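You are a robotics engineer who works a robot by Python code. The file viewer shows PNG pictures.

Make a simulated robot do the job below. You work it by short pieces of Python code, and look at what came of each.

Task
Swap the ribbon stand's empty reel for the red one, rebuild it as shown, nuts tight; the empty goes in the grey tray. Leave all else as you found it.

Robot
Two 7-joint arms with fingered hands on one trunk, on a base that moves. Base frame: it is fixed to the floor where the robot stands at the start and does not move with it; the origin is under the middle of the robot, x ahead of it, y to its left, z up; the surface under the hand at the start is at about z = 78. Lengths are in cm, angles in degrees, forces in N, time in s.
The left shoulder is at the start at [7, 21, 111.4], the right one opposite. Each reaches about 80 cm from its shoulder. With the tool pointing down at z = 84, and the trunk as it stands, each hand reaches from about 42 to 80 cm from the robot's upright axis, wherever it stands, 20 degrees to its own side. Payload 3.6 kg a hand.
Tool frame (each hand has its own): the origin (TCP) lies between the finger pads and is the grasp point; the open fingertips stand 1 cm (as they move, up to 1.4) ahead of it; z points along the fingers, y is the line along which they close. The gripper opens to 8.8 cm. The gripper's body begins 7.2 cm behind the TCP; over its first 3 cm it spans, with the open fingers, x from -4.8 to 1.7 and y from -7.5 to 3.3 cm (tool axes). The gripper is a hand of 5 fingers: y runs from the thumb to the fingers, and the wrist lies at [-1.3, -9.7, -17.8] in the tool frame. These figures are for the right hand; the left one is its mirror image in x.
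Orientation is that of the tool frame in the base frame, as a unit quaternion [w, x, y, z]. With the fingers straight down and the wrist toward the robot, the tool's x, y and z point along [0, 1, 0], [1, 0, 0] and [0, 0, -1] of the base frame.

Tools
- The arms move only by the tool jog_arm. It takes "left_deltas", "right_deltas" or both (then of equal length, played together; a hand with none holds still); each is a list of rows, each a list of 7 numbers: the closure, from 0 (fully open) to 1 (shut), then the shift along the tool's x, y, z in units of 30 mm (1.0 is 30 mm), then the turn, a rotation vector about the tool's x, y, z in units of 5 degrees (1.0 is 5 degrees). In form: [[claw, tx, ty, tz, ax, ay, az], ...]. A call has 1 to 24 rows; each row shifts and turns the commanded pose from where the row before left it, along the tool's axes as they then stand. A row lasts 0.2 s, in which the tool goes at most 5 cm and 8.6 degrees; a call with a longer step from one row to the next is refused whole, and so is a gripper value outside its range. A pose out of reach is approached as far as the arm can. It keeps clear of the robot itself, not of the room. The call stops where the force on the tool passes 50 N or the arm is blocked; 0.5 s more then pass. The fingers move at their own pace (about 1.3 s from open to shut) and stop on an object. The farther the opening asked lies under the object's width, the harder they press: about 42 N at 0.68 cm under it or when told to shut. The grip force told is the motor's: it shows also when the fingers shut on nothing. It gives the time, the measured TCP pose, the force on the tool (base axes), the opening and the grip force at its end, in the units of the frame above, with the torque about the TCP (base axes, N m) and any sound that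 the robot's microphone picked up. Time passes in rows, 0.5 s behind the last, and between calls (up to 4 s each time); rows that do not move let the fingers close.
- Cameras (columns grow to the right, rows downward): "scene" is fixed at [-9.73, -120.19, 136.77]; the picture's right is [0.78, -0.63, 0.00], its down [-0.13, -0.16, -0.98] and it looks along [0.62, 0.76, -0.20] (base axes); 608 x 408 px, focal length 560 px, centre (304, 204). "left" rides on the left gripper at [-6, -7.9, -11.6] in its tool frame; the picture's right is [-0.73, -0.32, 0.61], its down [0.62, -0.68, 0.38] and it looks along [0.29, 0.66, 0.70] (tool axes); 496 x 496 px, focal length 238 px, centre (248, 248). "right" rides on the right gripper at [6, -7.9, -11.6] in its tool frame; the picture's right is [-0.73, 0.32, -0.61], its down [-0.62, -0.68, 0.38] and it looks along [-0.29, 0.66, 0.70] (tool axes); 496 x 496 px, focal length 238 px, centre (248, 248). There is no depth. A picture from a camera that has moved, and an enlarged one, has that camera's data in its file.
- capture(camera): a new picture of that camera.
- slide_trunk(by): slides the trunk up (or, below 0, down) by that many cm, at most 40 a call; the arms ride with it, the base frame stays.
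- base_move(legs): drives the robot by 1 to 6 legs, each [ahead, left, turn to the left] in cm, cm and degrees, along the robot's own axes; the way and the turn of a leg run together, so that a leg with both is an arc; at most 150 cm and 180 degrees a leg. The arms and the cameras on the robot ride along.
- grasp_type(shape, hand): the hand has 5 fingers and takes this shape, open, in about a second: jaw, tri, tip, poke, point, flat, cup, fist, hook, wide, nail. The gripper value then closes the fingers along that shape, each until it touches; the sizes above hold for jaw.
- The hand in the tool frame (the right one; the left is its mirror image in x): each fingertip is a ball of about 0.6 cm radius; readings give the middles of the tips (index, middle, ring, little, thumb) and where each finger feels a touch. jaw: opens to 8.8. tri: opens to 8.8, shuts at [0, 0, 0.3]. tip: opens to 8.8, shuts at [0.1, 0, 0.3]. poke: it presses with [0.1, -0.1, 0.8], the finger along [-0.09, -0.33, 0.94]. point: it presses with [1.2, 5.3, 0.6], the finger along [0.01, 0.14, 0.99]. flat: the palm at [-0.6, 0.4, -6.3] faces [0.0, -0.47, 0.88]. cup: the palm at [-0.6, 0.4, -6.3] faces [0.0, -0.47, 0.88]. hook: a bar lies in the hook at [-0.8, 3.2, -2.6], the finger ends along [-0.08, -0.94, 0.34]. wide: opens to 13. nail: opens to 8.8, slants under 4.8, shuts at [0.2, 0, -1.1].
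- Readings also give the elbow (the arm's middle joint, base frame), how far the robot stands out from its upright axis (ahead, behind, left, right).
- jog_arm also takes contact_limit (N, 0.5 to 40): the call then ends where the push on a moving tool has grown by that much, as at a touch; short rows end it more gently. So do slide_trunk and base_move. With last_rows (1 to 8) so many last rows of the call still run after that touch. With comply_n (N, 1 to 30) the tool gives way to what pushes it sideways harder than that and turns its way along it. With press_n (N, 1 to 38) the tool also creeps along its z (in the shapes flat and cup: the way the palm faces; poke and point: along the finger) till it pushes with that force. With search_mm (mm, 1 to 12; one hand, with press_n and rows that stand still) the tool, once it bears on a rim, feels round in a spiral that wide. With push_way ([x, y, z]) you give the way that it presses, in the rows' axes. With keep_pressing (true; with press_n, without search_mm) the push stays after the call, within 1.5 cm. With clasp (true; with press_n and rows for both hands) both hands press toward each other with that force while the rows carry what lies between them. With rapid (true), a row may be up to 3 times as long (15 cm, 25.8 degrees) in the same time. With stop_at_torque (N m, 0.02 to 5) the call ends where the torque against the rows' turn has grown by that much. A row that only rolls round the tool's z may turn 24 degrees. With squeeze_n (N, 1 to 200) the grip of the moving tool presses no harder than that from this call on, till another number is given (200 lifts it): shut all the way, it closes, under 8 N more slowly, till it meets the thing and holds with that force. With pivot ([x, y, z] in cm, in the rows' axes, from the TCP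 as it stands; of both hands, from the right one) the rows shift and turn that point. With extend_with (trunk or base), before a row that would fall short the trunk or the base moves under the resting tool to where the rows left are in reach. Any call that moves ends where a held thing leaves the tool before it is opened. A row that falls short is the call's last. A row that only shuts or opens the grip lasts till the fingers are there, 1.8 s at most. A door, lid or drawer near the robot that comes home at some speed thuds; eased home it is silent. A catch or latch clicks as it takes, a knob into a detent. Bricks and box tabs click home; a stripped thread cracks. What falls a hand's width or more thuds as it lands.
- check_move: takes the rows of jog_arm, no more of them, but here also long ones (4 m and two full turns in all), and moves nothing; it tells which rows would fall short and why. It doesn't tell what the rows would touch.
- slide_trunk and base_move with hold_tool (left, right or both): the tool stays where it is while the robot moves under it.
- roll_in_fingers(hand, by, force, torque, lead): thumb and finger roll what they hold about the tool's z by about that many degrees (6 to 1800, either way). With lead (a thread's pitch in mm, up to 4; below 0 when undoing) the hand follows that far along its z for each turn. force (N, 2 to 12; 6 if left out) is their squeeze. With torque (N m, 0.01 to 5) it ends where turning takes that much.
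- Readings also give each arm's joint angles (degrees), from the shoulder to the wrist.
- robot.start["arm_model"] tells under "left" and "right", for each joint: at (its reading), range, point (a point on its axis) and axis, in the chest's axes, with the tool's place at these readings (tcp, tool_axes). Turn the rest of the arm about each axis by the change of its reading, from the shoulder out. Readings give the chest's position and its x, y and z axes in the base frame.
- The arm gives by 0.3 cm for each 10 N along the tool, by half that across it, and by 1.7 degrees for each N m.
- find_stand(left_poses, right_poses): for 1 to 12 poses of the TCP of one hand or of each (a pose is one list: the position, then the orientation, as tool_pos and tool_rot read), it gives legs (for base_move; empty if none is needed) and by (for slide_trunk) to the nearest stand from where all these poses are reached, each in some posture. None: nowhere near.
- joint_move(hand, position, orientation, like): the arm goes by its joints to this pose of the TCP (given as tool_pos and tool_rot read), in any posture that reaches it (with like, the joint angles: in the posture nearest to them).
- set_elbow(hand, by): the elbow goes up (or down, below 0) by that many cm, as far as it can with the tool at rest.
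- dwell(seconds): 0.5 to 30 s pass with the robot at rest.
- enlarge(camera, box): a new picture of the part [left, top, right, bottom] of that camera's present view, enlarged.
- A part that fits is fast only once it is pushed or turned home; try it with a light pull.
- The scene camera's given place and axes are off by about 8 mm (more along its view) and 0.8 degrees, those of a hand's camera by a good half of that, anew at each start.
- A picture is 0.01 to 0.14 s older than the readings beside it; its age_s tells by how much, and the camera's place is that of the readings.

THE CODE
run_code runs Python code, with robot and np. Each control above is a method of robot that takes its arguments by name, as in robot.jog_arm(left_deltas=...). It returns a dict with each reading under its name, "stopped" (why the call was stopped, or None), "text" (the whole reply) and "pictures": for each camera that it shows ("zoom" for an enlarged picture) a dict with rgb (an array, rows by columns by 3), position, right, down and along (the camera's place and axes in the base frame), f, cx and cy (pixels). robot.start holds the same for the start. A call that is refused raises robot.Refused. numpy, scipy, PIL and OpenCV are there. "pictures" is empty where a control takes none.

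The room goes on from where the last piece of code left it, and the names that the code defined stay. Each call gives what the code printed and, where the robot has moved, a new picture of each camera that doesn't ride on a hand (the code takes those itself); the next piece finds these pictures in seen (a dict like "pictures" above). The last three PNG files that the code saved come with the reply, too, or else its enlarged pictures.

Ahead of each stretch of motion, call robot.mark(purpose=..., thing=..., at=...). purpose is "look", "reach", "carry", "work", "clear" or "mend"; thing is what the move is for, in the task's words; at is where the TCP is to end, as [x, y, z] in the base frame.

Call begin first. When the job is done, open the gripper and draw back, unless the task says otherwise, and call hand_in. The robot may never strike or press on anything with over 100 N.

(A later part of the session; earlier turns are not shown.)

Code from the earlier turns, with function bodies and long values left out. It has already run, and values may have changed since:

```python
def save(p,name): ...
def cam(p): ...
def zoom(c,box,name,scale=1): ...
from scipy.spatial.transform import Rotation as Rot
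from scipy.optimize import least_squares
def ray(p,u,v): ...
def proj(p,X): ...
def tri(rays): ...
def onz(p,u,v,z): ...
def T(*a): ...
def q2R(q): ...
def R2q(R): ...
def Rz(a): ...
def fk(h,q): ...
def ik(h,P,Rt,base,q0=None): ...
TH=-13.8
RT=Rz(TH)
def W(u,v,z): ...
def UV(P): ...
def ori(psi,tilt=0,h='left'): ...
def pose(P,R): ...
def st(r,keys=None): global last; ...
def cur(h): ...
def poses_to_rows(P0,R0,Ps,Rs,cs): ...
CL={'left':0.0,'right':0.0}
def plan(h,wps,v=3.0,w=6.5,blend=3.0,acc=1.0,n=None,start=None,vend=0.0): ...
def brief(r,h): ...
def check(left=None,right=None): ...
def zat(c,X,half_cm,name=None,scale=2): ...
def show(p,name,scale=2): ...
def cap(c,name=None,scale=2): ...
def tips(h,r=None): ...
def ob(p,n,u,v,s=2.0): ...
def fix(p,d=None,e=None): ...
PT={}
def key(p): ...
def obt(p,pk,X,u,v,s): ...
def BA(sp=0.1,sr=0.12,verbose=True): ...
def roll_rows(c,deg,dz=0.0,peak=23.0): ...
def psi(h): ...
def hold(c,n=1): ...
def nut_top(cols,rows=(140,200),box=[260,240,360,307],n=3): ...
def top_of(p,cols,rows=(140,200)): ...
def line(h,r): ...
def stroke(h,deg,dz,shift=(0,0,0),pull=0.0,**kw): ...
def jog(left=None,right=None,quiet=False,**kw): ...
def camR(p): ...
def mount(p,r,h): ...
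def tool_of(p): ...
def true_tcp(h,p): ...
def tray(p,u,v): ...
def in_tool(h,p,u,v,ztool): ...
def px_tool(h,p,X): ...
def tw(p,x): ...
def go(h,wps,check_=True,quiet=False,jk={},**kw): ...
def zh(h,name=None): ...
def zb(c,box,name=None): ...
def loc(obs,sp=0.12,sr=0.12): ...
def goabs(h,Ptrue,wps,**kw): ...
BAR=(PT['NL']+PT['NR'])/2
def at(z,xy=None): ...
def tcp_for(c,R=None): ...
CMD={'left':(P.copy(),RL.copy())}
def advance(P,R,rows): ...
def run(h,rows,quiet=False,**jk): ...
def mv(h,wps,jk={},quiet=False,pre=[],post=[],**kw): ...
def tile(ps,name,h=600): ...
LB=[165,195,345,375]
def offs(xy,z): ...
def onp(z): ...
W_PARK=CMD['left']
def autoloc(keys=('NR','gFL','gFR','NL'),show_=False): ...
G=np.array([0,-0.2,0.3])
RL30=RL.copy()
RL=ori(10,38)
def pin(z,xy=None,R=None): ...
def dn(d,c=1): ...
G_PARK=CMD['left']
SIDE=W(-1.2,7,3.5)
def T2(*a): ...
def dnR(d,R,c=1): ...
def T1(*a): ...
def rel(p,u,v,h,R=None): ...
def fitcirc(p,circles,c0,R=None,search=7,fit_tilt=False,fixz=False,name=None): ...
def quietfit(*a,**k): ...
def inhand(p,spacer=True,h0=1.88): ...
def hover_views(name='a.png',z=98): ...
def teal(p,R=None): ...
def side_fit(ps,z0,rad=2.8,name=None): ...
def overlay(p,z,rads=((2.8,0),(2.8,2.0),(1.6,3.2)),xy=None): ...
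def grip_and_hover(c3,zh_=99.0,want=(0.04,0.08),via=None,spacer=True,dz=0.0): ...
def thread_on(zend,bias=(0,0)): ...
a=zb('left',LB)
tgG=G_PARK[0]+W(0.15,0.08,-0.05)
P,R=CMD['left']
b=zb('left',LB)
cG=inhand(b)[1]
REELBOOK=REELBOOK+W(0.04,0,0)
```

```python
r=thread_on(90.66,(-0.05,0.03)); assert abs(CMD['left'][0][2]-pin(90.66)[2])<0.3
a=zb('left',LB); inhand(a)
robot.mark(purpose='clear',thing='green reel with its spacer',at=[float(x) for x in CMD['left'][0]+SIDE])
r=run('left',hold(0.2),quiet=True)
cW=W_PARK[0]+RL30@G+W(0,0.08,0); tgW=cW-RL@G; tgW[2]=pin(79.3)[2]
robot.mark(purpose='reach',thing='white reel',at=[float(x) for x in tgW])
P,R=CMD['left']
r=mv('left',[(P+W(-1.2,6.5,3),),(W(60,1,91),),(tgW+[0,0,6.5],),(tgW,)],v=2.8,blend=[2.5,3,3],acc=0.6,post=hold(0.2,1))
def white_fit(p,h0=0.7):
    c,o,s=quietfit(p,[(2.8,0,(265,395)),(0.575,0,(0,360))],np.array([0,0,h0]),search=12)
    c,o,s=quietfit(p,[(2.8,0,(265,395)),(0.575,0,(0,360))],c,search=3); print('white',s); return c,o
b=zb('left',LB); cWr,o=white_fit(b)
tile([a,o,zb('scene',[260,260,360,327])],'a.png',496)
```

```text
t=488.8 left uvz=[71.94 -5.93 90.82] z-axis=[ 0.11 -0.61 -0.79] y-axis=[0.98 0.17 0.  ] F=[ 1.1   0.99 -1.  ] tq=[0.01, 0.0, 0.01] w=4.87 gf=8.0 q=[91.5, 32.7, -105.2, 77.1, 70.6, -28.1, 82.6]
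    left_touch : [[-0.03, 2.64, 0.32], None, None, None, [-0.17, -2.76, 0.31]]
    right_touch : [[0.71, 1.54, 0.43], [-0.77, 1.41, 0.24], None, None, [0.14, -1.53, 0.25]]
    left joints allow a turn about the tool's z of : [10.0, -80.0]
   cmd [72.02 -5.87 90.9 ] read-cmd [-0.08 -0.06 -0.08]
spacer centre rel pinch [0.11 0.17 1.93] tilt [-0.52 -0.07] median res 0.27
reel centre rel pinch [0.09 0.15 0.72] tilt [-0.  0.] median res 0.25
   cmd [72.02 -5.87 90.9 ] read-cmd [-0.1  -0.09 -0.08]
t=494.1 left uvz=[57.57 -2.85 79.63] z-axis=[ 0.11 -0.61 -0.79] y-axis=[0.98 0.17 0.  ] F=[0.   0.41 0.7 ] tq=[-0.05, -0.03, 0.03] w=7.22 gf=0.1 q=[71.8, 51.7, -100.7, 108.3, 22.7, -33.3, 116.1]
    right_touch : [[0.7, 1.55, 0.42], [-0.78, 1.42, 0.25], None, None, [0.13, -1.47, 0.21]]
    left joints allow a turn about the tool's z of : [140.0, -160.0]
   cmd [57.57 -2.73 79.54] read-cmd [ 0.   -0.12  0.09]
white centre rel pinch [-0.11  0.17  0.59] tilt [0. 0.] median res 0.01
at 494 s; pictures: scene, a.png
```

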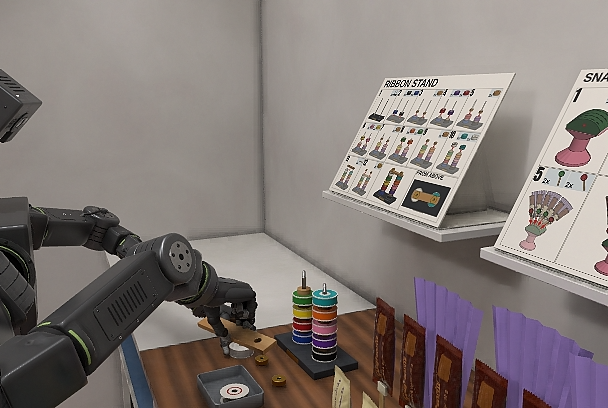

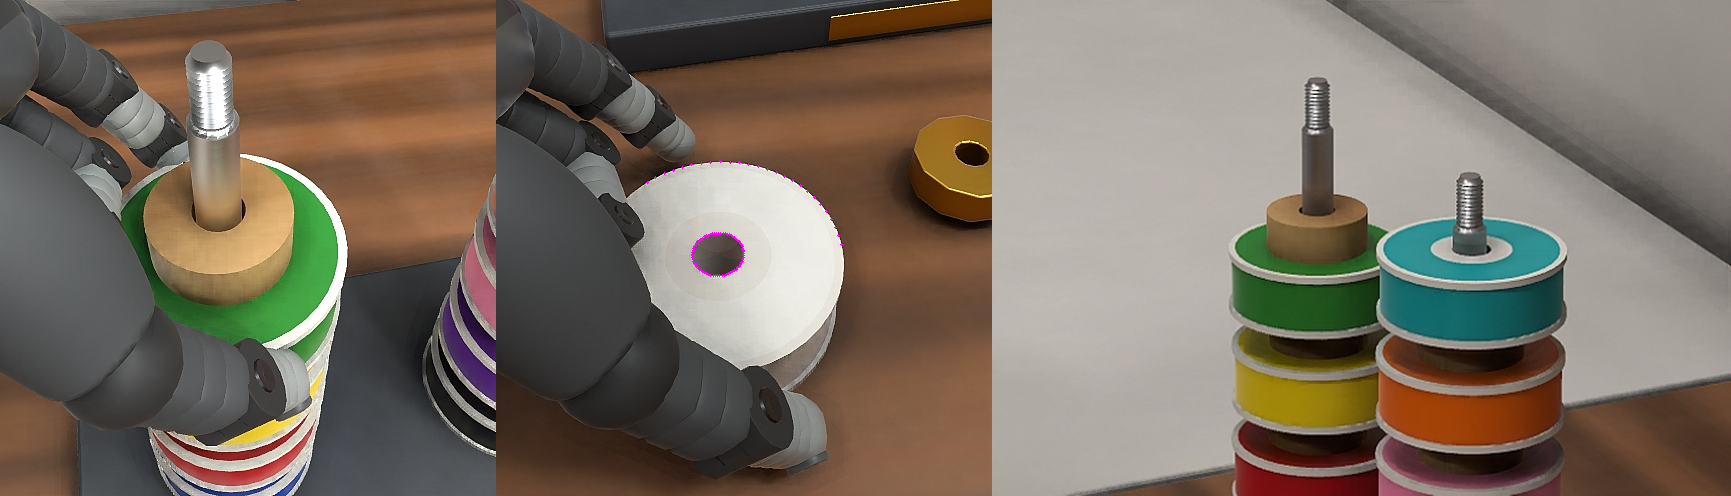

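```python
REELBOOK=REELBOOK+W(-0.02,0.0,0)
robot.mark(purpose='carry',thing='white reel',at=[float(x) for x in pin(93.85)])
cc=grip_and_hover(cWr,spacer=False,dz=-0.15)
```

```text
cmd [57.42 -2.64 79.39] read-cmd [-0.15 -0.3   0.2 ]
[0.07, -0.08, -0.13] [[0.05, 2.55, 0.29], None, None, None, [-0.17, -2.74, 0.3]] 4.92
white centre rel pinch [0.08 0.09 0.79] tilt [-0.  0.] median res 0.03
t=500.9 left uvz=[72.05 -6.04 99.13] z-axis=[ 0.11 -0.61 -0.79] y-axis=[0.98 0.17 0.  ] F=[ 0.44 -0.1  -0.3 ] tq=[0.0, 0.03, -0.01] w=4.9 gf=7.7 q=[97.6, 34.0, -98.9, 78.4, 79.0, -37.9, 75.9]
    left_touch : [[-0.01, 2.64, 0.29], None, None, None, [-0.1, -2.72, 0.34]]
    right_touch : [[0.68, 1.37, 0.29], [-0.69, 1.43, 0.28], None, None, [0.16, -1.54, 0.22]]
    left joints allow a turn about the tool's z of : [20.0, -70.0]
   cmd [72.04 -5.83 99.24] read-cmd [ 0.01 -0.21 -0.11]
white centre rel pinch [0.1  0.09 0.81] tilt [-0.  0.] median res 0.25
at 501 s; pictures: scene, a.png
```

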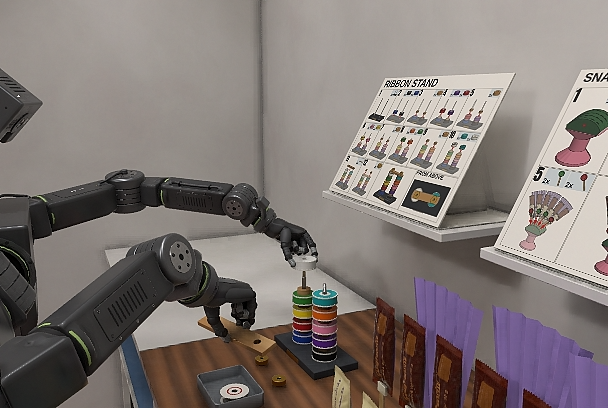

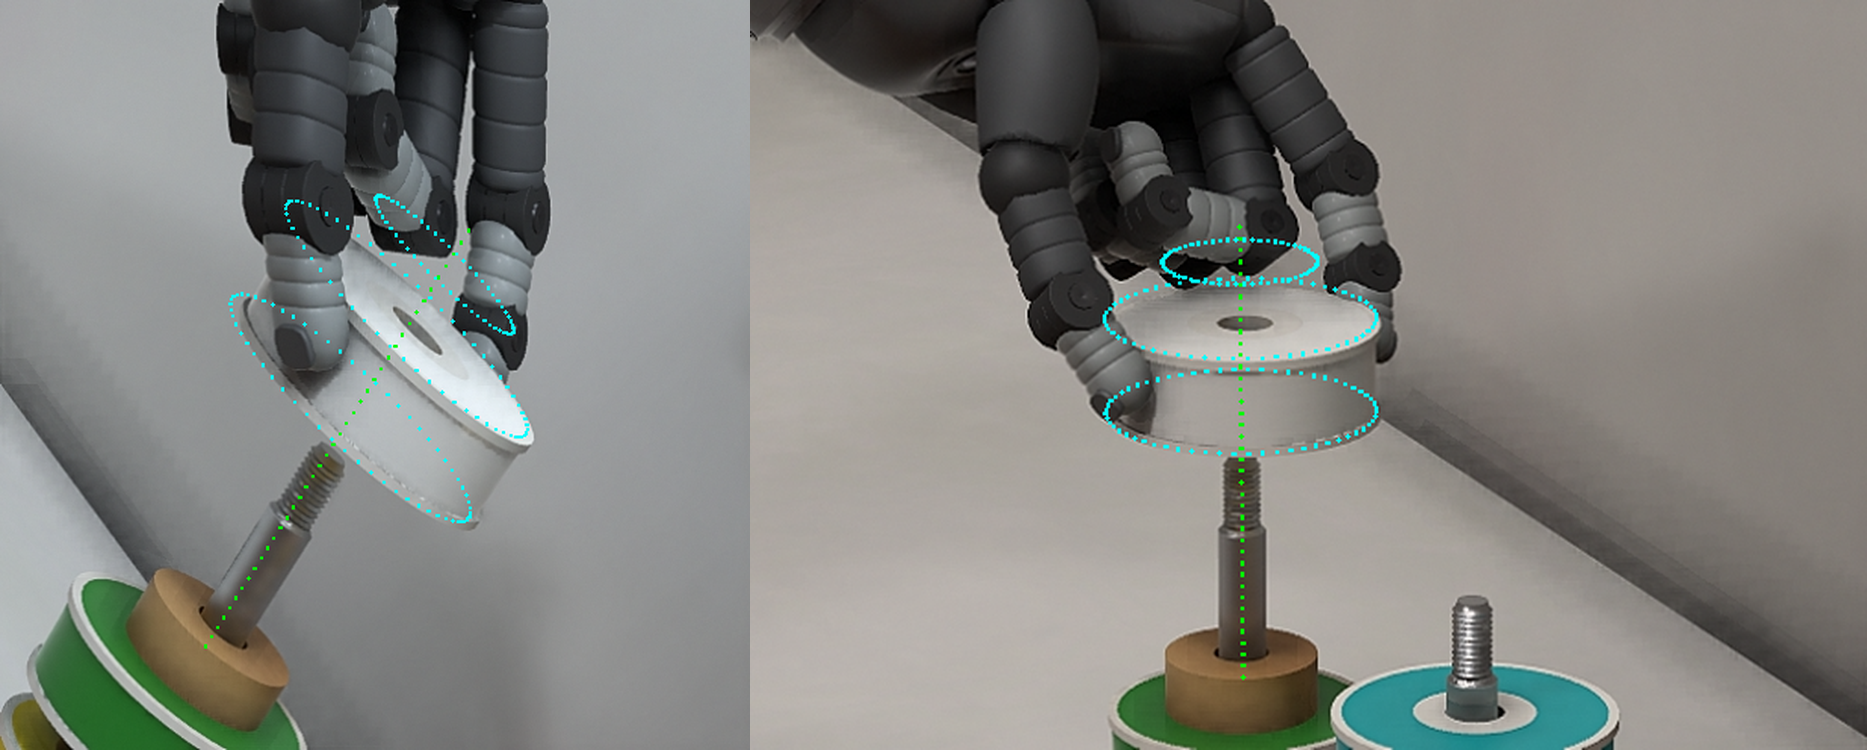

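```python
r=thread_on(93.8,(-0.08,0.04)); assert abs(CMD['left'][0][2]-pin(93.8)[2])<0.3
OBSV=W(59,6,98)
robot.mark(purpose='clear',thing='white reel',at=[float(x) for x in OBSV])
r=run('left',hold(0.2),quiet=True)
P,R=CMD['left']
r=mv('left',[(P+W(-1,5.5,3.5),),(OBSV,ori(5,30))],v=2.8,blend=[3],acc=0.6)
robot.mark(purpose='carry',thing='cross bar',at=[float(x) for x in BAR])
CMD['right']=cur('right'); RB=ori(1.2,0)
r=mv('right',[(W(62,-16,101.5),ori(5,0)),(W(72.08,-10.97,100.2),RB),(W(72.08,-10.97,98.4),RB)],v=2.8,blend=[6,0.8],acc=0.55,post=hold(1,1))
R40=zb('right',[110,180,350,420]); L40=zat('left',W(72,-11,97),8); S40=zb('scene',[260,240,360,307])
tile([R40,L40],'a.png',900); show(S40,'b.png')
```

```text
t=504.1 left uvz=[71.92 -5.88 94.02] z-axis=[ 0.11 -0.61 -0.79] y-axis=[0.98 0.17 0.  ] F=[0.25 0.68 0.1 ] tq=[0.03, -0.03, 0.02] w=4.9 gf=7.9 q=[93.7, 33.8, -102.0, 78.6, 73.8, -32.5, 79.7]
    left_touch : [[-0.05, 2.59, 0.35], None, None, None, [-0.13, -2.69, 0.39]]
    right_touch : [[0.77, 1.39, 0.26], [-0.66, 1.36, 0.27], None, None, [0.11, -1.6, 0.19]]
    left joints allow a turn about the tool's z of : [20.0, -80.0]
   cmd [71.96 -5.79 94.04] read-cmd [-0.04 -0.1  -0.02]
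   cmd [71.96 -5.79 94.04] read-cmd [-0.03 -0.11 -0.02]
t=508.7 left uvz=[58.89  5.96 98.3 ] z-axis=[ 0.04 -0.5  -0.87] y-axis=[1.   0.09 0.  ] F=[ 0.34 -0.53 -0.5 ] tq=[0.06, -0.03, -0.01] w=7.27 gf=0.1 q=[103.0, 64.5, -102.4, 110.7, 77.7, -43.6, 67.9]
    right_touch : [[0.74, 1.54, 0.36], [-0.74, 1.44, 0.32], None, None, [0.07, -1.46, 0.24]]
    left joints allow a turn about the tool's z of : [100.0, -100.0]
   cmd [59.  6. 98.] read-cmd [-0.11 -0.04  0.3 ]
t=514.0 right uvz=[ 71.9  -11.    98.39] z-axis=[-0.  0. -1.] y-axis=[ 1.    0.02 -0.  ] F=[-0.63  0.46 -0.1 ] tq=[-0.02, -0.02, 0.04] w=1.98 gf=10.2 q=[102.1, 1.5, -103.4, 51.6, -101.9, 63.5, -125.0]
    right_touch : [[0.71, 1.47, 0.29], [-0.72, 1.41, 0.33], None, None, [0.12, -1.56, 0.19]]
    right joints allow a turn about the tool's z of : [30.0, -30.0]
   cmd [ 72.08 -10.97  98.4 ] read-cmd [-0.18 -0.03 -0.01]
at 514 s; pictures: scene, a.png, b.png
```

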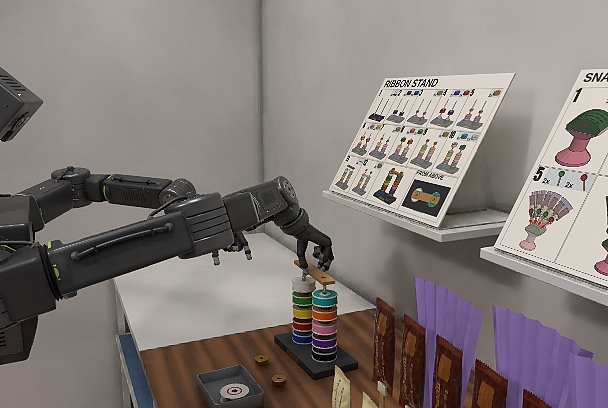

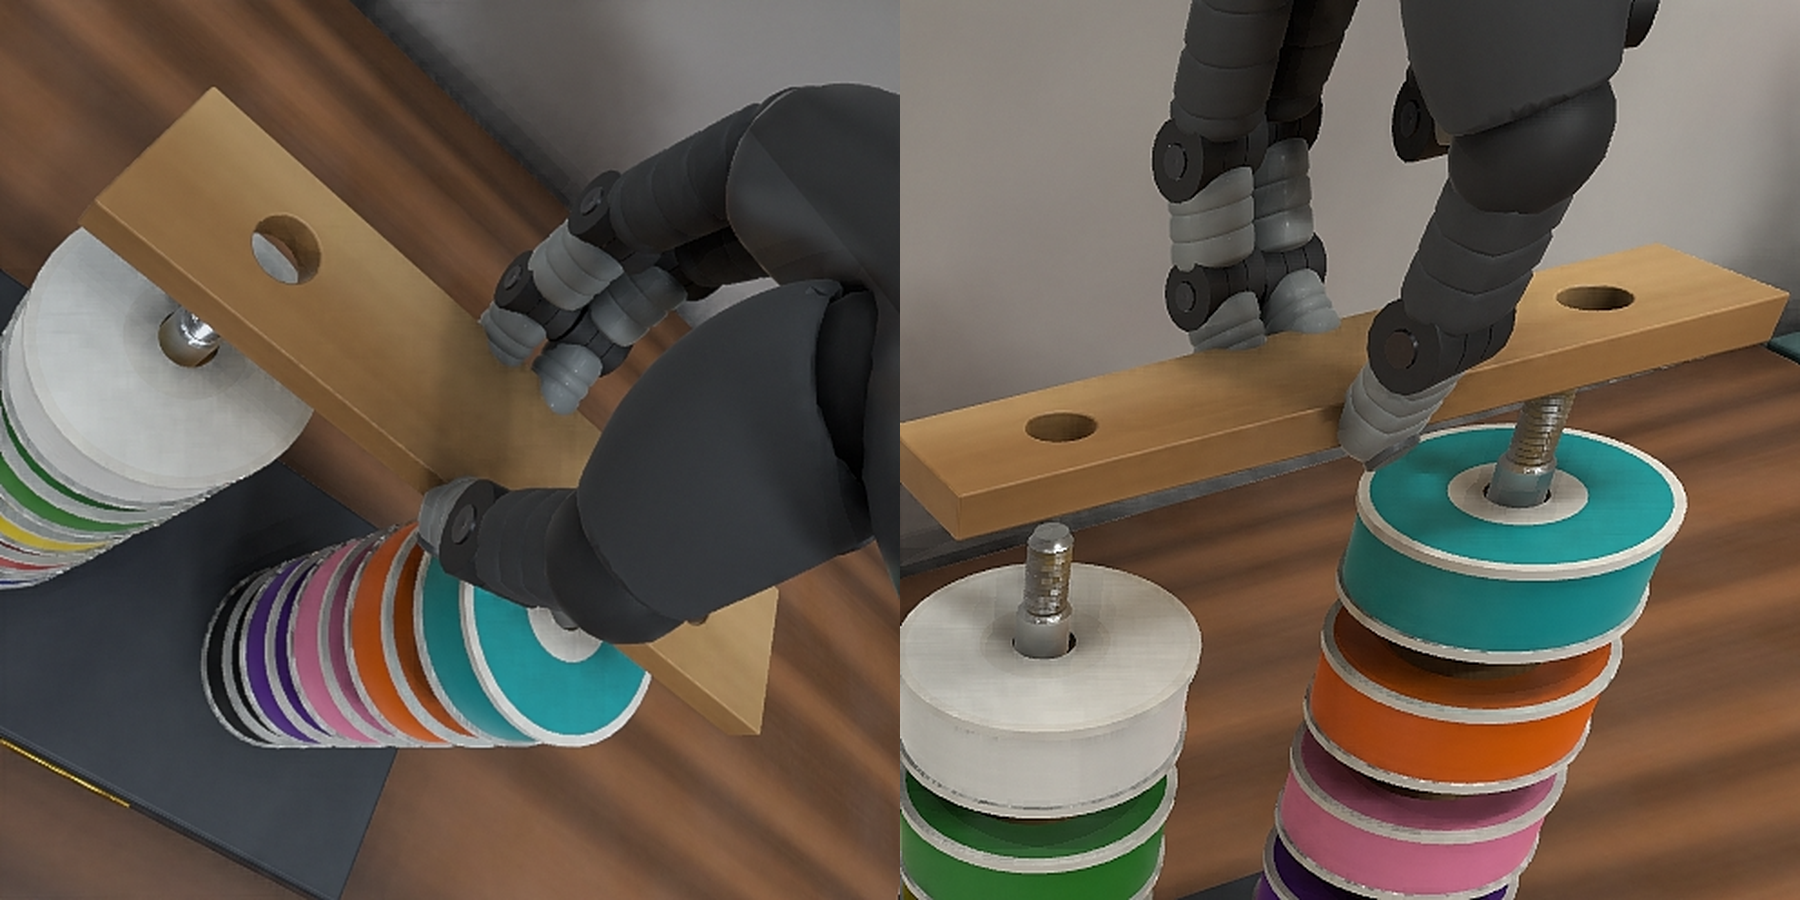

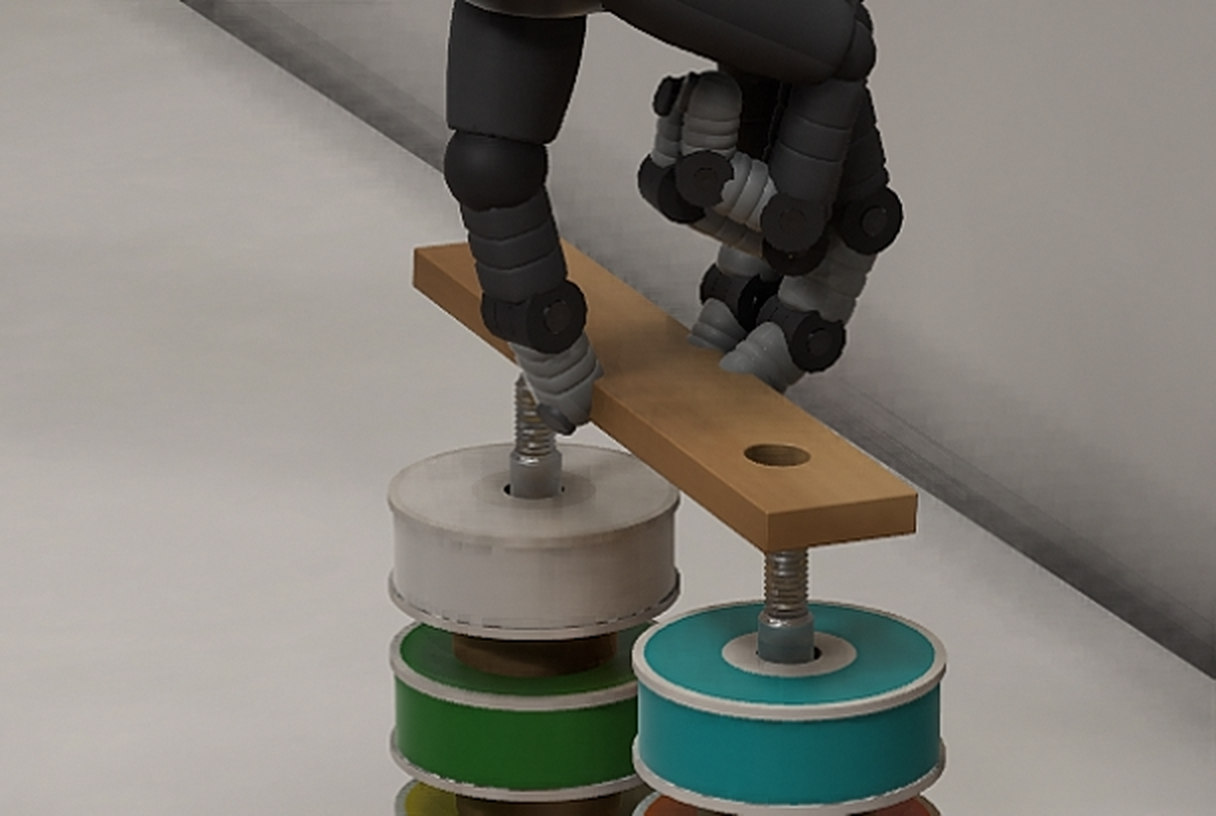

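```python
k=992/900
BM={'FL':(-1.5,7.5,0),'BL':(1.5,7.5,0),'FR':(-1.5,-7.5,0),'BR':(1.5,-7.5,0),'HL':(0,5,0),'HR':(0,-5,0)}
def barfit(obsB,obsF,axisobs):
    def f(x,det=False):
        Rb=RT@Rot.from_rotvec(np.radians(x[3:6])).as_matrix(); E={'left':x[6:12],'right':x[12:18],'scene':None}; res=[]
        for p,n,u,v,s in obsB: res+=list((proj(fix(p,None,E[p['cam']]),x[:3]+Rb@(np.array(BM[n])*[0.99,0.997,1] if n[0]!='H' else BM[n]))*2-[u,v])/s)
        for p,n,u,v,s in obsF: res+=list((proj(fix(p,None,E[p['cam']]),PT[n])*2-[u,v])/s)
        for p,n,u,v,s in axisobs:
            a,b=proj(fix(p,None,E[p['cam']]),np.array([PT[n],PT[n]-[0,0,2]]))*2; t=(b-a)/np.linalg.norm(b-a); res.append(((np.array([u,v])-a)@[t[1],-t[0]])/s)
        if det: return np.array(res)
        return np.r_[res,x[6:12]/.12,x[12:18]/.12]
    s=least_squares(f,np.r_[BAR+[0,0,3.3],0,0,1.2,np.zeros(12)],loss='soft_l1'); x=s.x
    Rb=RT@Rot.from_rotvec(np.radians(x[3:6])).as_matrix(); print('res',f(x,True).round(1)); print('rot',x[3:6])
    HL,HR=x[:3]+Rb@BM['HL'],x[:3]+Rb@BM['HR']; print('HL-NL',UV(HL-PT['NL']),'HR-NR',UV(HR-PT['NR'])); return x[:3],Rb
cB,Rb=barfit([(R40,'BL',213*k,87*k,3),(R40,'FL',95*k,200*k,3),(R40,'HL',285.5*k,249*k,2),(R40,'FR',761*k,726*k,4),
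 (L40,'HL',161.5*k,427*k,2),(L40,'HR',695.5*k,298*k,2),(L40,'FL',62*k,497*k,3),(L40,'FR',889*k,292*k,3),(L40,'BR',760*k,245*k,3),
 (S40,'FL',414,251,2),(S40,'FR',767,515,2),(S40,'BR',916,494,2),(S40,'HR',777,455,1.5)],
 [(L40,'NL',151*k,531*k,2)],[(L40,'NR',642*k,420*k,2)])
print(proj(fix(S40),np.array([PT['NL'],PT['NR']]))*2)
```

```text
res [ 0.  -0.1 -0.4  0.1  0.6 -0.4 -0.4  2.2 -0.   0.6 -0.  -0.1 -0.3  0.4  1.1  0.4 -0.5 -0.9 -0.3 -1.1 -0.4 -0.5  1.   0.   0.4  0.9  0.3 -0.6  0.2]
rot [ 2.29  1.95 -0.15]
HL-NL [ 0.06 -0.04  1.83] HR-NR [-0.18 -0.05  1.43]
[[535.11 373.13]
 [785.43 530.67]]
at 514 s; pictures: none, as the robot has not moved
```

```python
Rgoal=Rz(TH+1.2); dR=Rgoal@Rb.T
P,R=CMD['right']; mid=(PT['NL']+PT['NR'])/2; goalc=mid+[0,0,1.15]
Ptrue=cB+[0,0,-0.1]+W(0.08,0,0)   # TCP is near the bar's centre
Pn=P+(goalc-cB)+(dR-np.eye(3))@(Ptrue-cB)
r=mv('right',[(Pn,dR@R)],n=3,post=hold(1,1))
R41=zb('right',[110,180,350,420]); L41=zat('left',W(72,-11,97),8); S41=zb('scene',[260,240,360,307])
tile([R41,L41],'a.png',900); show(S41,'b.png')
```

```text
t=515.2 right uvz=[ 72.1  -11.09  97.86] z-axis=[ 0.04 -0.04 -1.  ] y-axis=[1.   0.04 0.04] F=[-0.2  -0.46  0.  ] tq=[0.01, -0.01, 0.01] w=1.95 gf=10.1 q=[102.4, 1.7, -105.2, 53.8, -104.6, 62.7, -123.4]
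    right_touch : [[0.7, 1.53, 0.3], [-0.71, 1.41, 0.39], None, None, [0.1, -1.61, 0.29]]
    right joints allow a turn about the tool's z of : [30.0, -30.0]
   cmd [ 72.15 -10.92  97.92] read-cmd [-0.05 -0.17 -0.06]
at 515 s; pictures: scene, a.png, b.png
```

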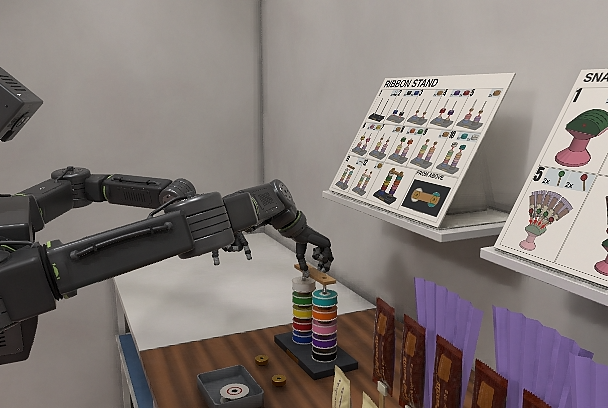

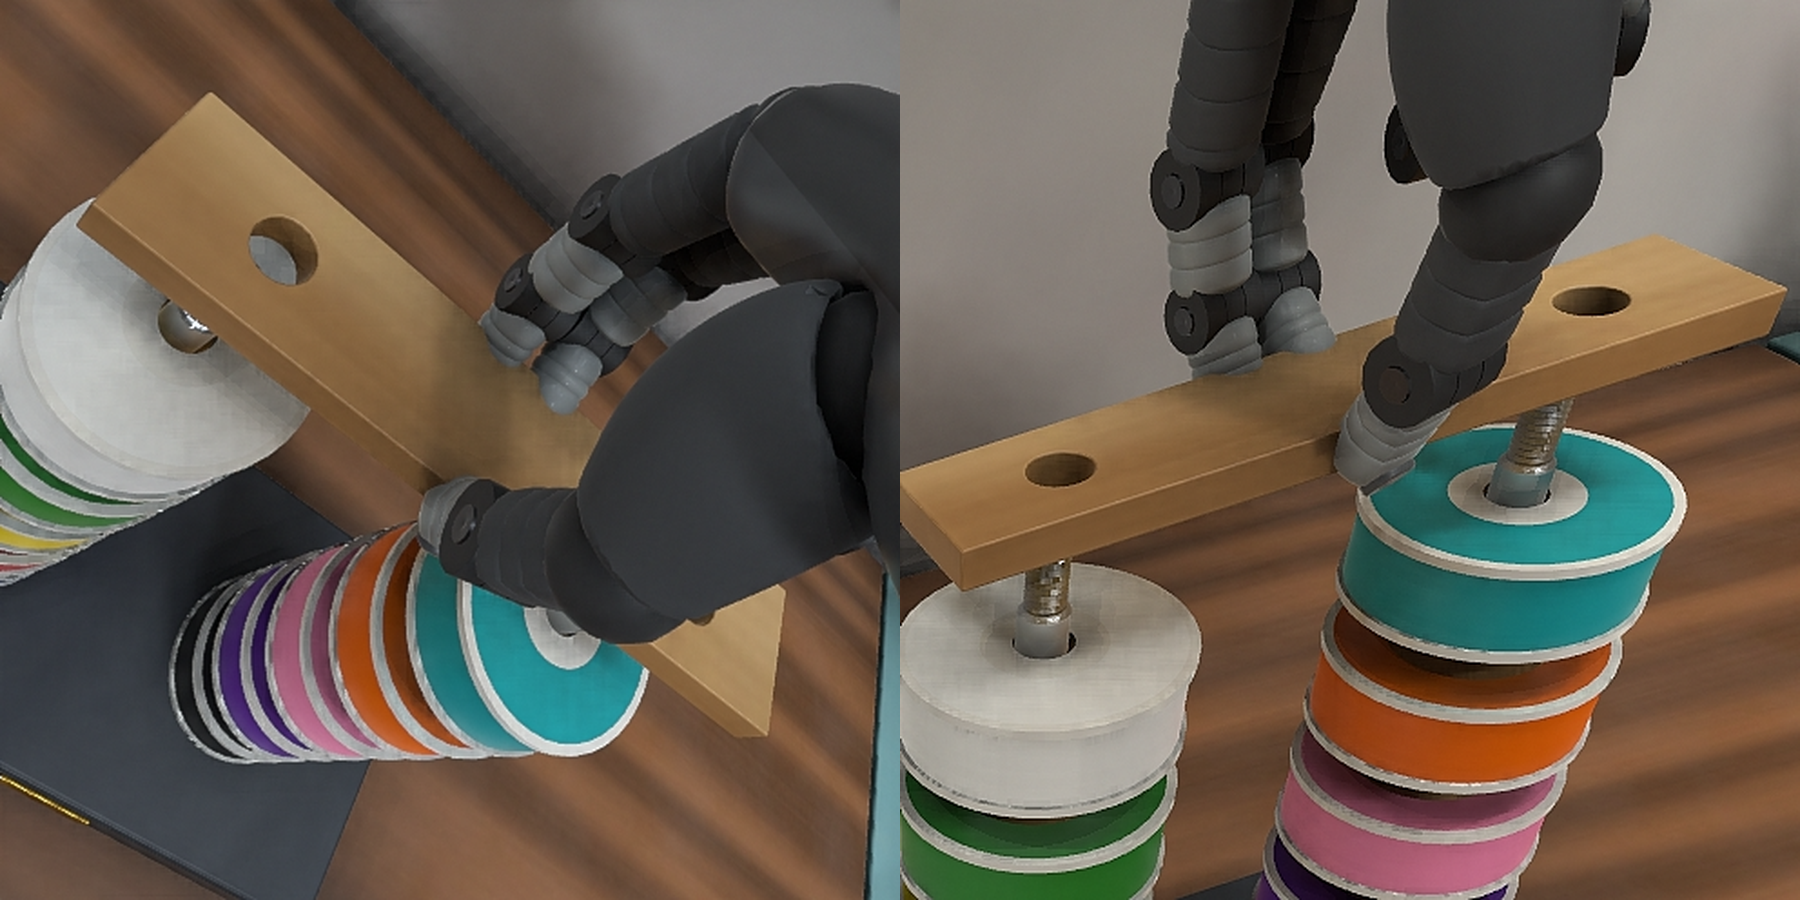

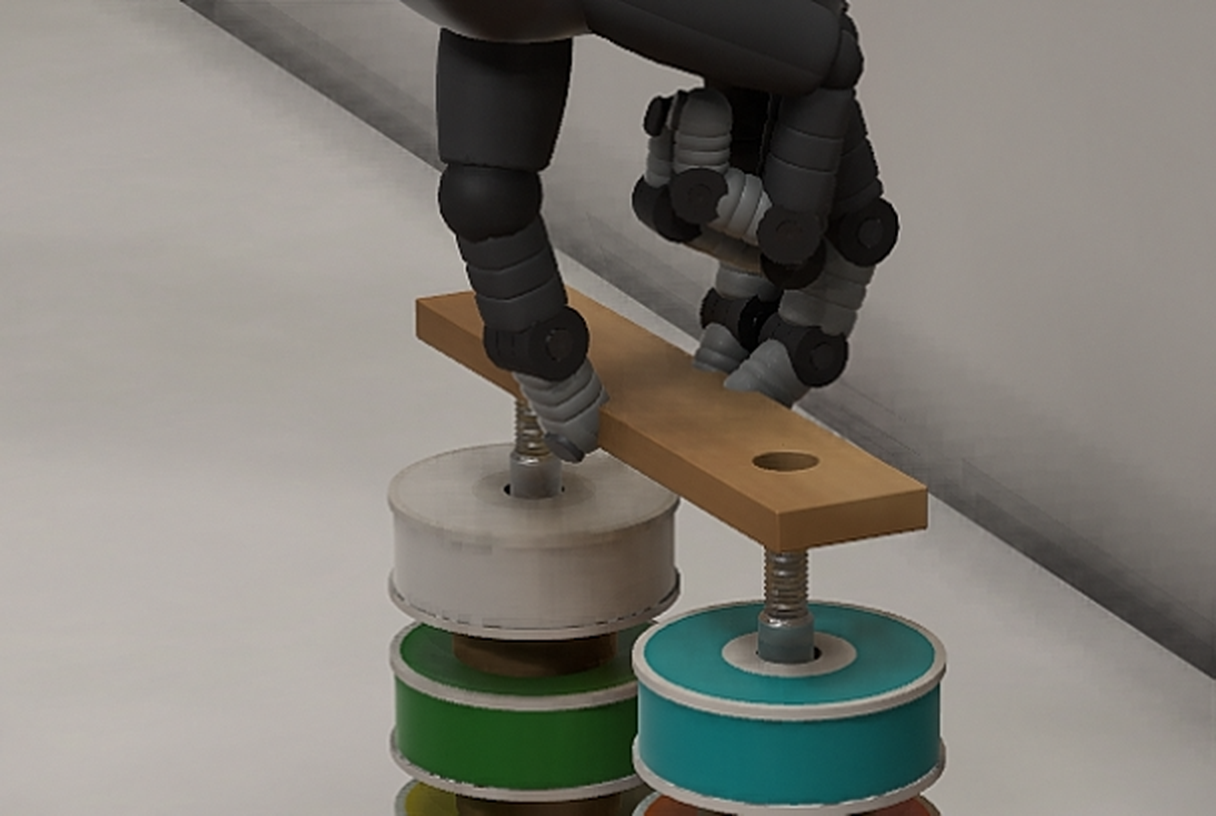

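```python
P,R=CMD['right']
steps=[0.2]+[0.25]*10+[0.12]
rows=[dnR(s,R) for s in steps]; rows[0]=[1,*map(float,R.T@W(-0.03,0.02,-0.2)/3),0,0,0]
r=run('right',rows+hold(1,3),contact_limit=3)
L42=zat('left',W(72,-11,96),8); S42=zb('scene',[260,240,360,307]); tile([L42,S42],'a.png',700)
```

```text
STOPPED: stopped in row 10 (right hand): the force on the tool changed by as much as was asked; the commanded pose now lies on the row's line, as far along as the tool got
t=517.8 right uvz=[ 72.   -11.18  95.94] z-axis=[ 0.04 -0.04 -1.  ] y-axis=[1.   0.04 0.04] F=[ 0.34 -0.12  0.3 ] tq=[0.02, -0.02, 0.02] w=1.9 gf=9.5 q=[100.9, 2.0, -106.2, 54.9, -106.1, 61.3, -121.6]
    right_touch : [[0.8, 1.43, 0.44], [-0.66, 1.47, 0.26], None, None, [0.02, -1.44, 0.26]]
    right joints allow a turn about the tool's z of : [40.0, -30.0]
    stopped in row 10 (right hand) : the force on the tool changed by as much as was asked; the commanded pose now lies on the row's line, as far along as the tool got
   cmd [ 72.13 -10.91  95.94] read-cmd [-0.12 -0.27 -0.  ]
at 518 s; pictures: scene, a.png
```

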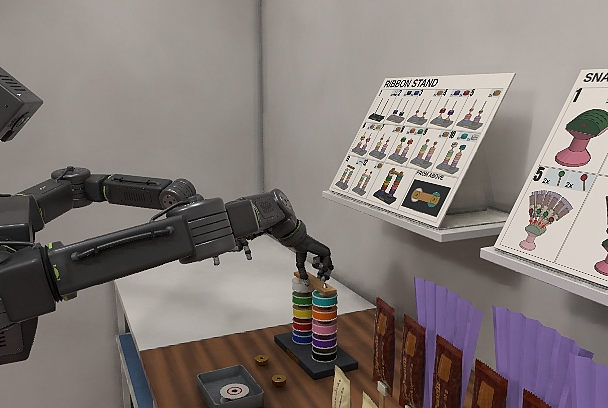

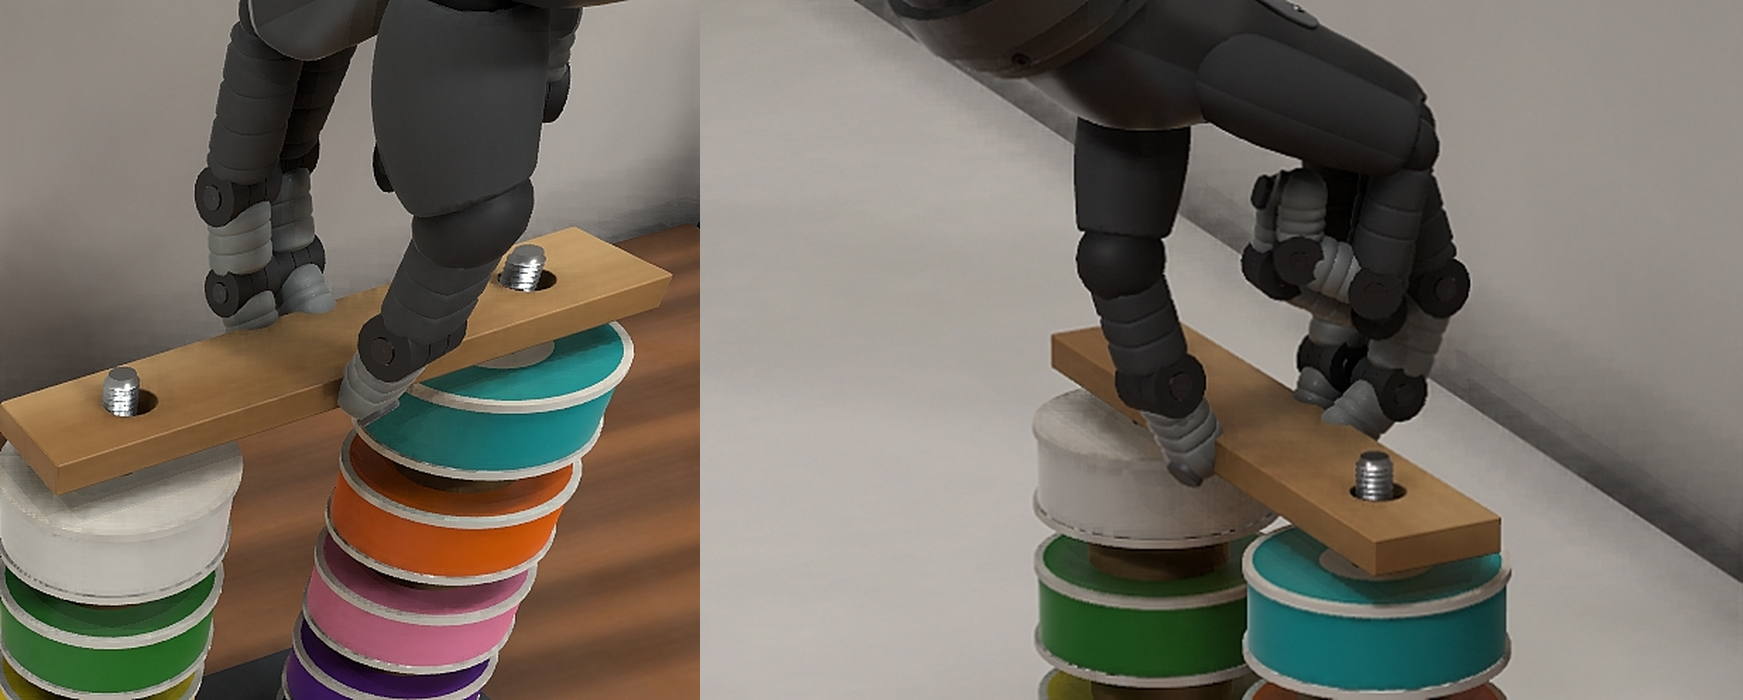

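```python
P,R=CMD['right']
rows=[[1,*map(float,R.T@W(0,0.09,0.04)/3),0,0,0],[1,*map(float,R.T@W(0,0.08,0)/3),0,0,0],hold(1)[0]]+[dnR(0.15,R)]*6
r=run('right',rows+hold(1,3),contact_limit=3)
L42=zat('left',W(72,-11,96),8); S42=zb('scene',[260,240,360,307]); tile([L42,S42],'a.png',700)
```

```text
t=520.4 right uvz=[ 71.87 -10.9   95.23] z-axis=[ 0.04 -0.04 -1.  ] y-axis=[1.   0.04 0.04] F=[0.1  0.02 0.6 ] tq=[-0.02, 0.0, 0.02] w=1.98 gf=9.2 q=[100.1, 1.5, -106.6, 54.6, -106.6, 60.7, -121.0]
    left_mean force : [-0.06, -0.52, -0.02]
    right_mean force : [0.25, -0.02, 1.01]
    right_touch : [[0.71, 1.5, 0.4], [-0.76, 1.46, 0.34], None, None, [-0.02, -1.55, 0.21]]
    right joints allow a turn about the tool's z of : [40.0, -30.0]
   cmd [ 72.13 -10.74  95.08] read-cmd [-0.26 -0.16  0.15]
at 520 s; pictures: scene, a.png
```

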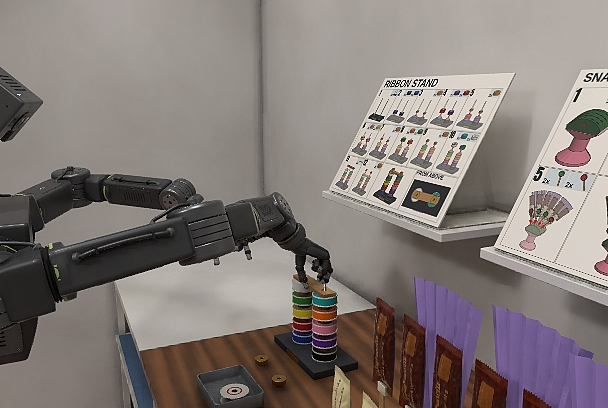

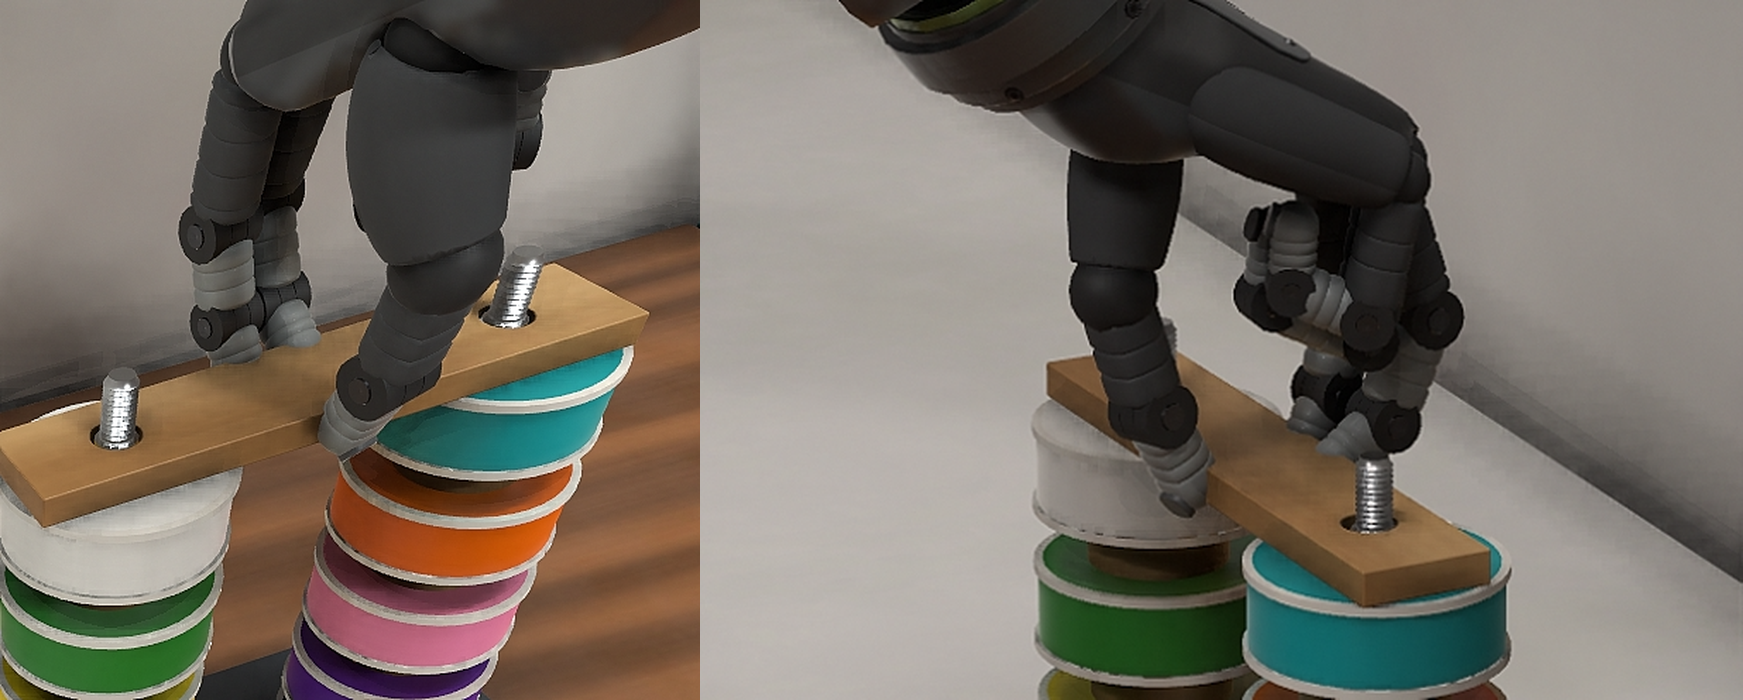

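```python
robot.mark(purpose='clear',thing='cross bar',at=[float(x) for x in BAR+[0,0,5]])
r=run('right',hold(0.4),quiet=True)
RN=ori(0,0); NRP=W(59.65,-20.2,79.72)
robot.mark(purpose='reach',thing='right nut',at=[float(x) for x in NRP+[0,0,-0.2]])
P,R=CMD['right']
r=mv('right',[(P+[0,0,5.5],R,0.3),(W(61,-18,99),RN,0.1),(NRP+[0,0,5],RN,0.0)],v=3.0,blend=[2,5],acc=0.65)
r=st(robot.grasp_type(shape='tip',hand='right')); CL['right']=0
R43=zb('right',[136,240,286,390],'a.png'); S43=zb('scene',[235,260,405,385],'b.png'); print(proj(fix(R43),NRP)*2, proj(fix(S43),NRP)*2)
```

```text
cmd [ 72.13 -10.74  95.08] read-cmd [-0.27 -0.15  0.11]
t=525.9 right uvz=[ 59.59 -20.31  84.83] z-axis=[-0. -0. -1.] y-axis=[ 1. -0. -0.] F=[-0.19 -0.05 -0.4 ] tq=[0.01, 0.01, -0.01] w=8.26 gf=0.0 q=[97.4, 27.7, -114.3, 102.0, -128.1, 62.7, -89.6]
    right joints allow a turn about the tool's z of : [80.0, -40.0]
   cmd [ 59.65 -20.2   84.72] read-cmd [-0.06 -0.11  0.11]
[452.15 458.43] [347.6  771.19]
at 527 s; pictures: scene, a.png, b.png
```

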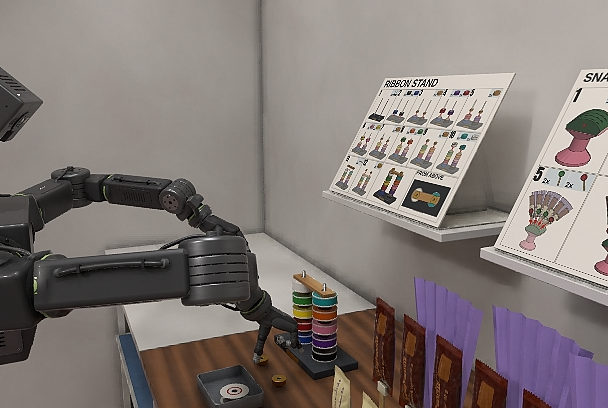

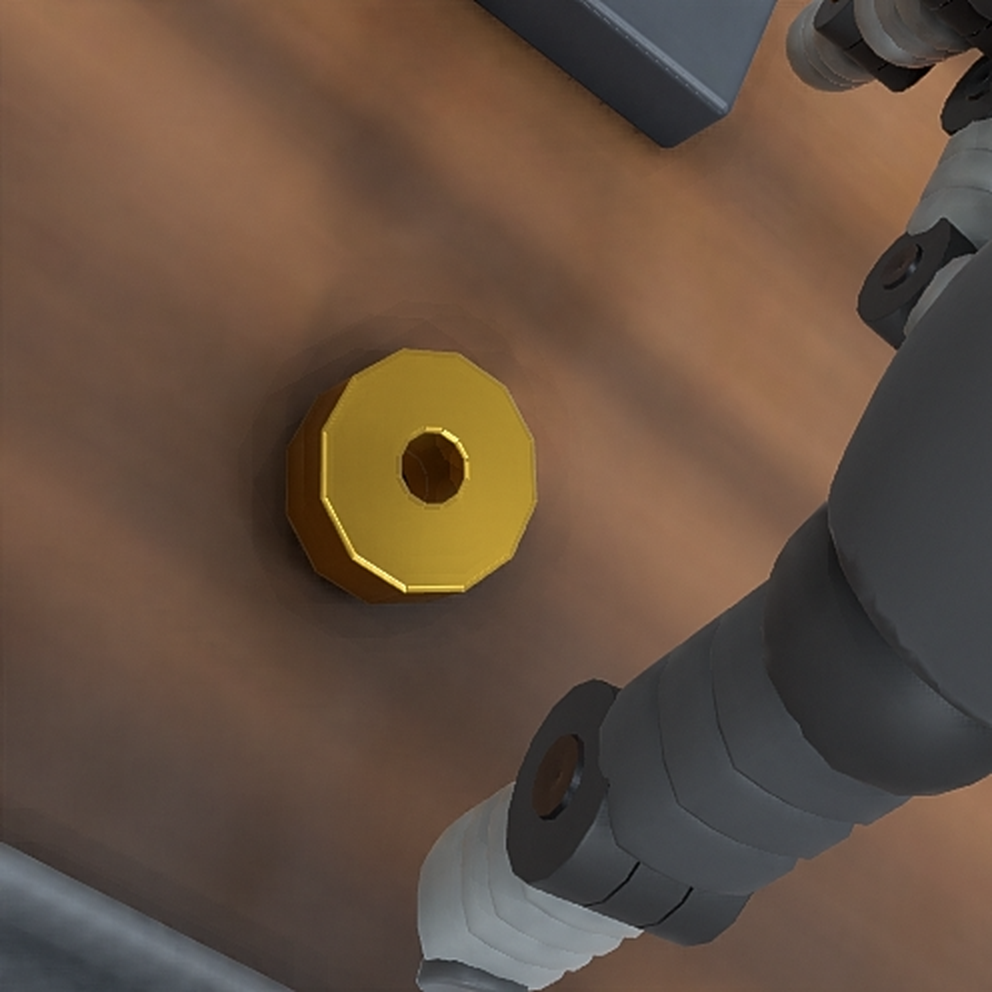

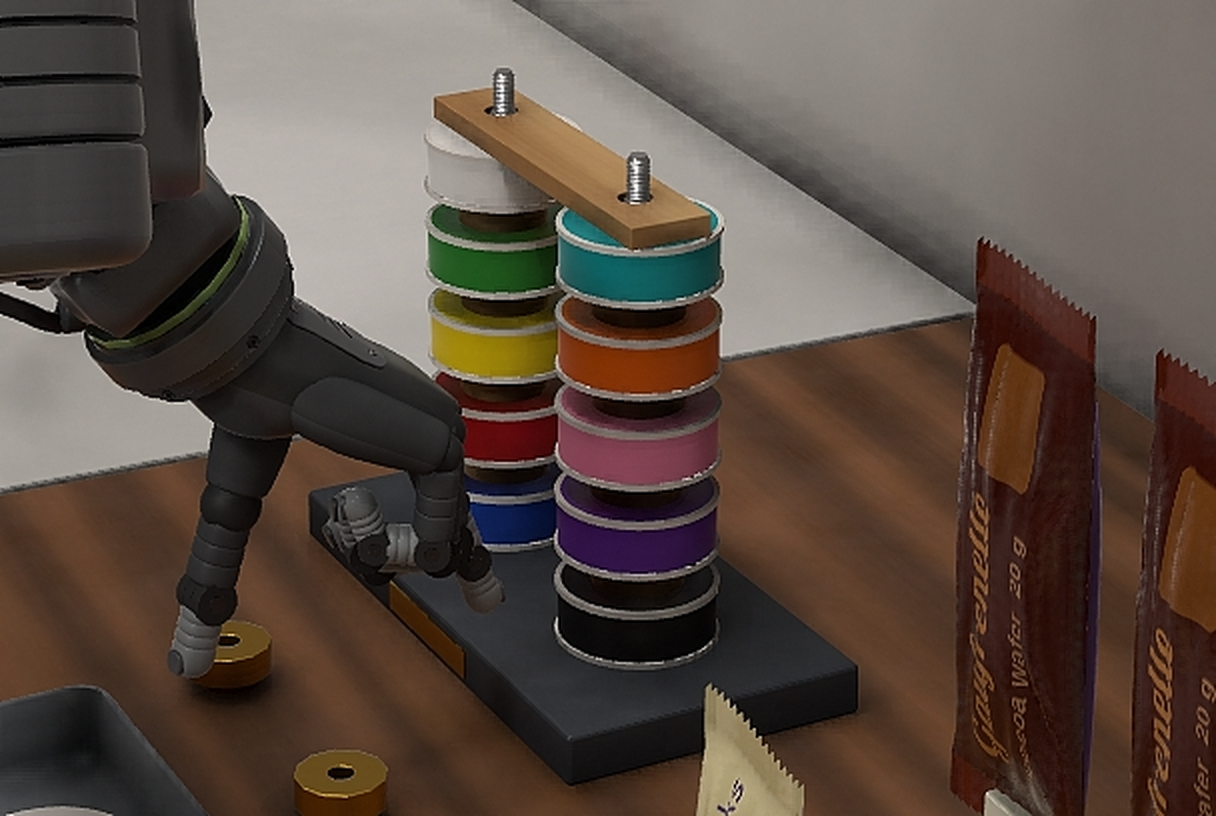

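```python
X,e=tri([ray(fix(R43),433/2,467/2),ray(fix(S43),341/2,772/2)]); print(UV(X),e)
Xs=onz(fix(S43),341/2,772/2,79.72); print(UV(Xs))
P,R=loc([(R43,Xs,433,467,3),(R43,'gFR',728,111,4)])
zt=(R.T@(Xs-P))[2]; d=in_tool('right',R43,433,467,zt); print('nut in tool',d)
P,R=CMD['right']; tg=P+R@(d-[0.03,-0.12,-0.2])
r=mv('right',[(tg+[0,0,2.2],R,0.42),(tg,R,0.48)],acc=0.5,post=hold(0.48,1))
R44=zh('right'); print(px_tool('right',R44,[0.03,-0.12,-0.2]))
show(R44,'a.png')
```

```text
[ 59.47 -20.06  79.66] [0.02 0.02]
[ 59.44 -20.16  79.72]
loc [ 59.55 -20.43  84.92] e [ 0.02 -0.07 -0.02] [-0.01  0.03  0.06] res [ 1.4  0.6 -2.2 -0.9]
nut in tool [ 0.34 -0.1   5.2 ]
t=528.9 right uvz=[ 59.71 -19.89  79.41] z-axis=[-0. -0. -1.] y-axis=[ 1. -0. -0.] F=[ 0.02 -0.1  -0.9 ] tq=[-0.01, -0.02, -0.01] w=4.48 gf=0.1 q=[91.4, 25.0, -117.2, 97.8, -134.7, 59.4, -85.6]
    right joints allow a turn about the tool's z of : [90.0, -40.0]
   cmd [ 59.67 -19.89  79.32] read-cmd [ 0.04 -0.    0.09]
[587.87 507.27]
at 529 s; pictures: scene, a.png
```

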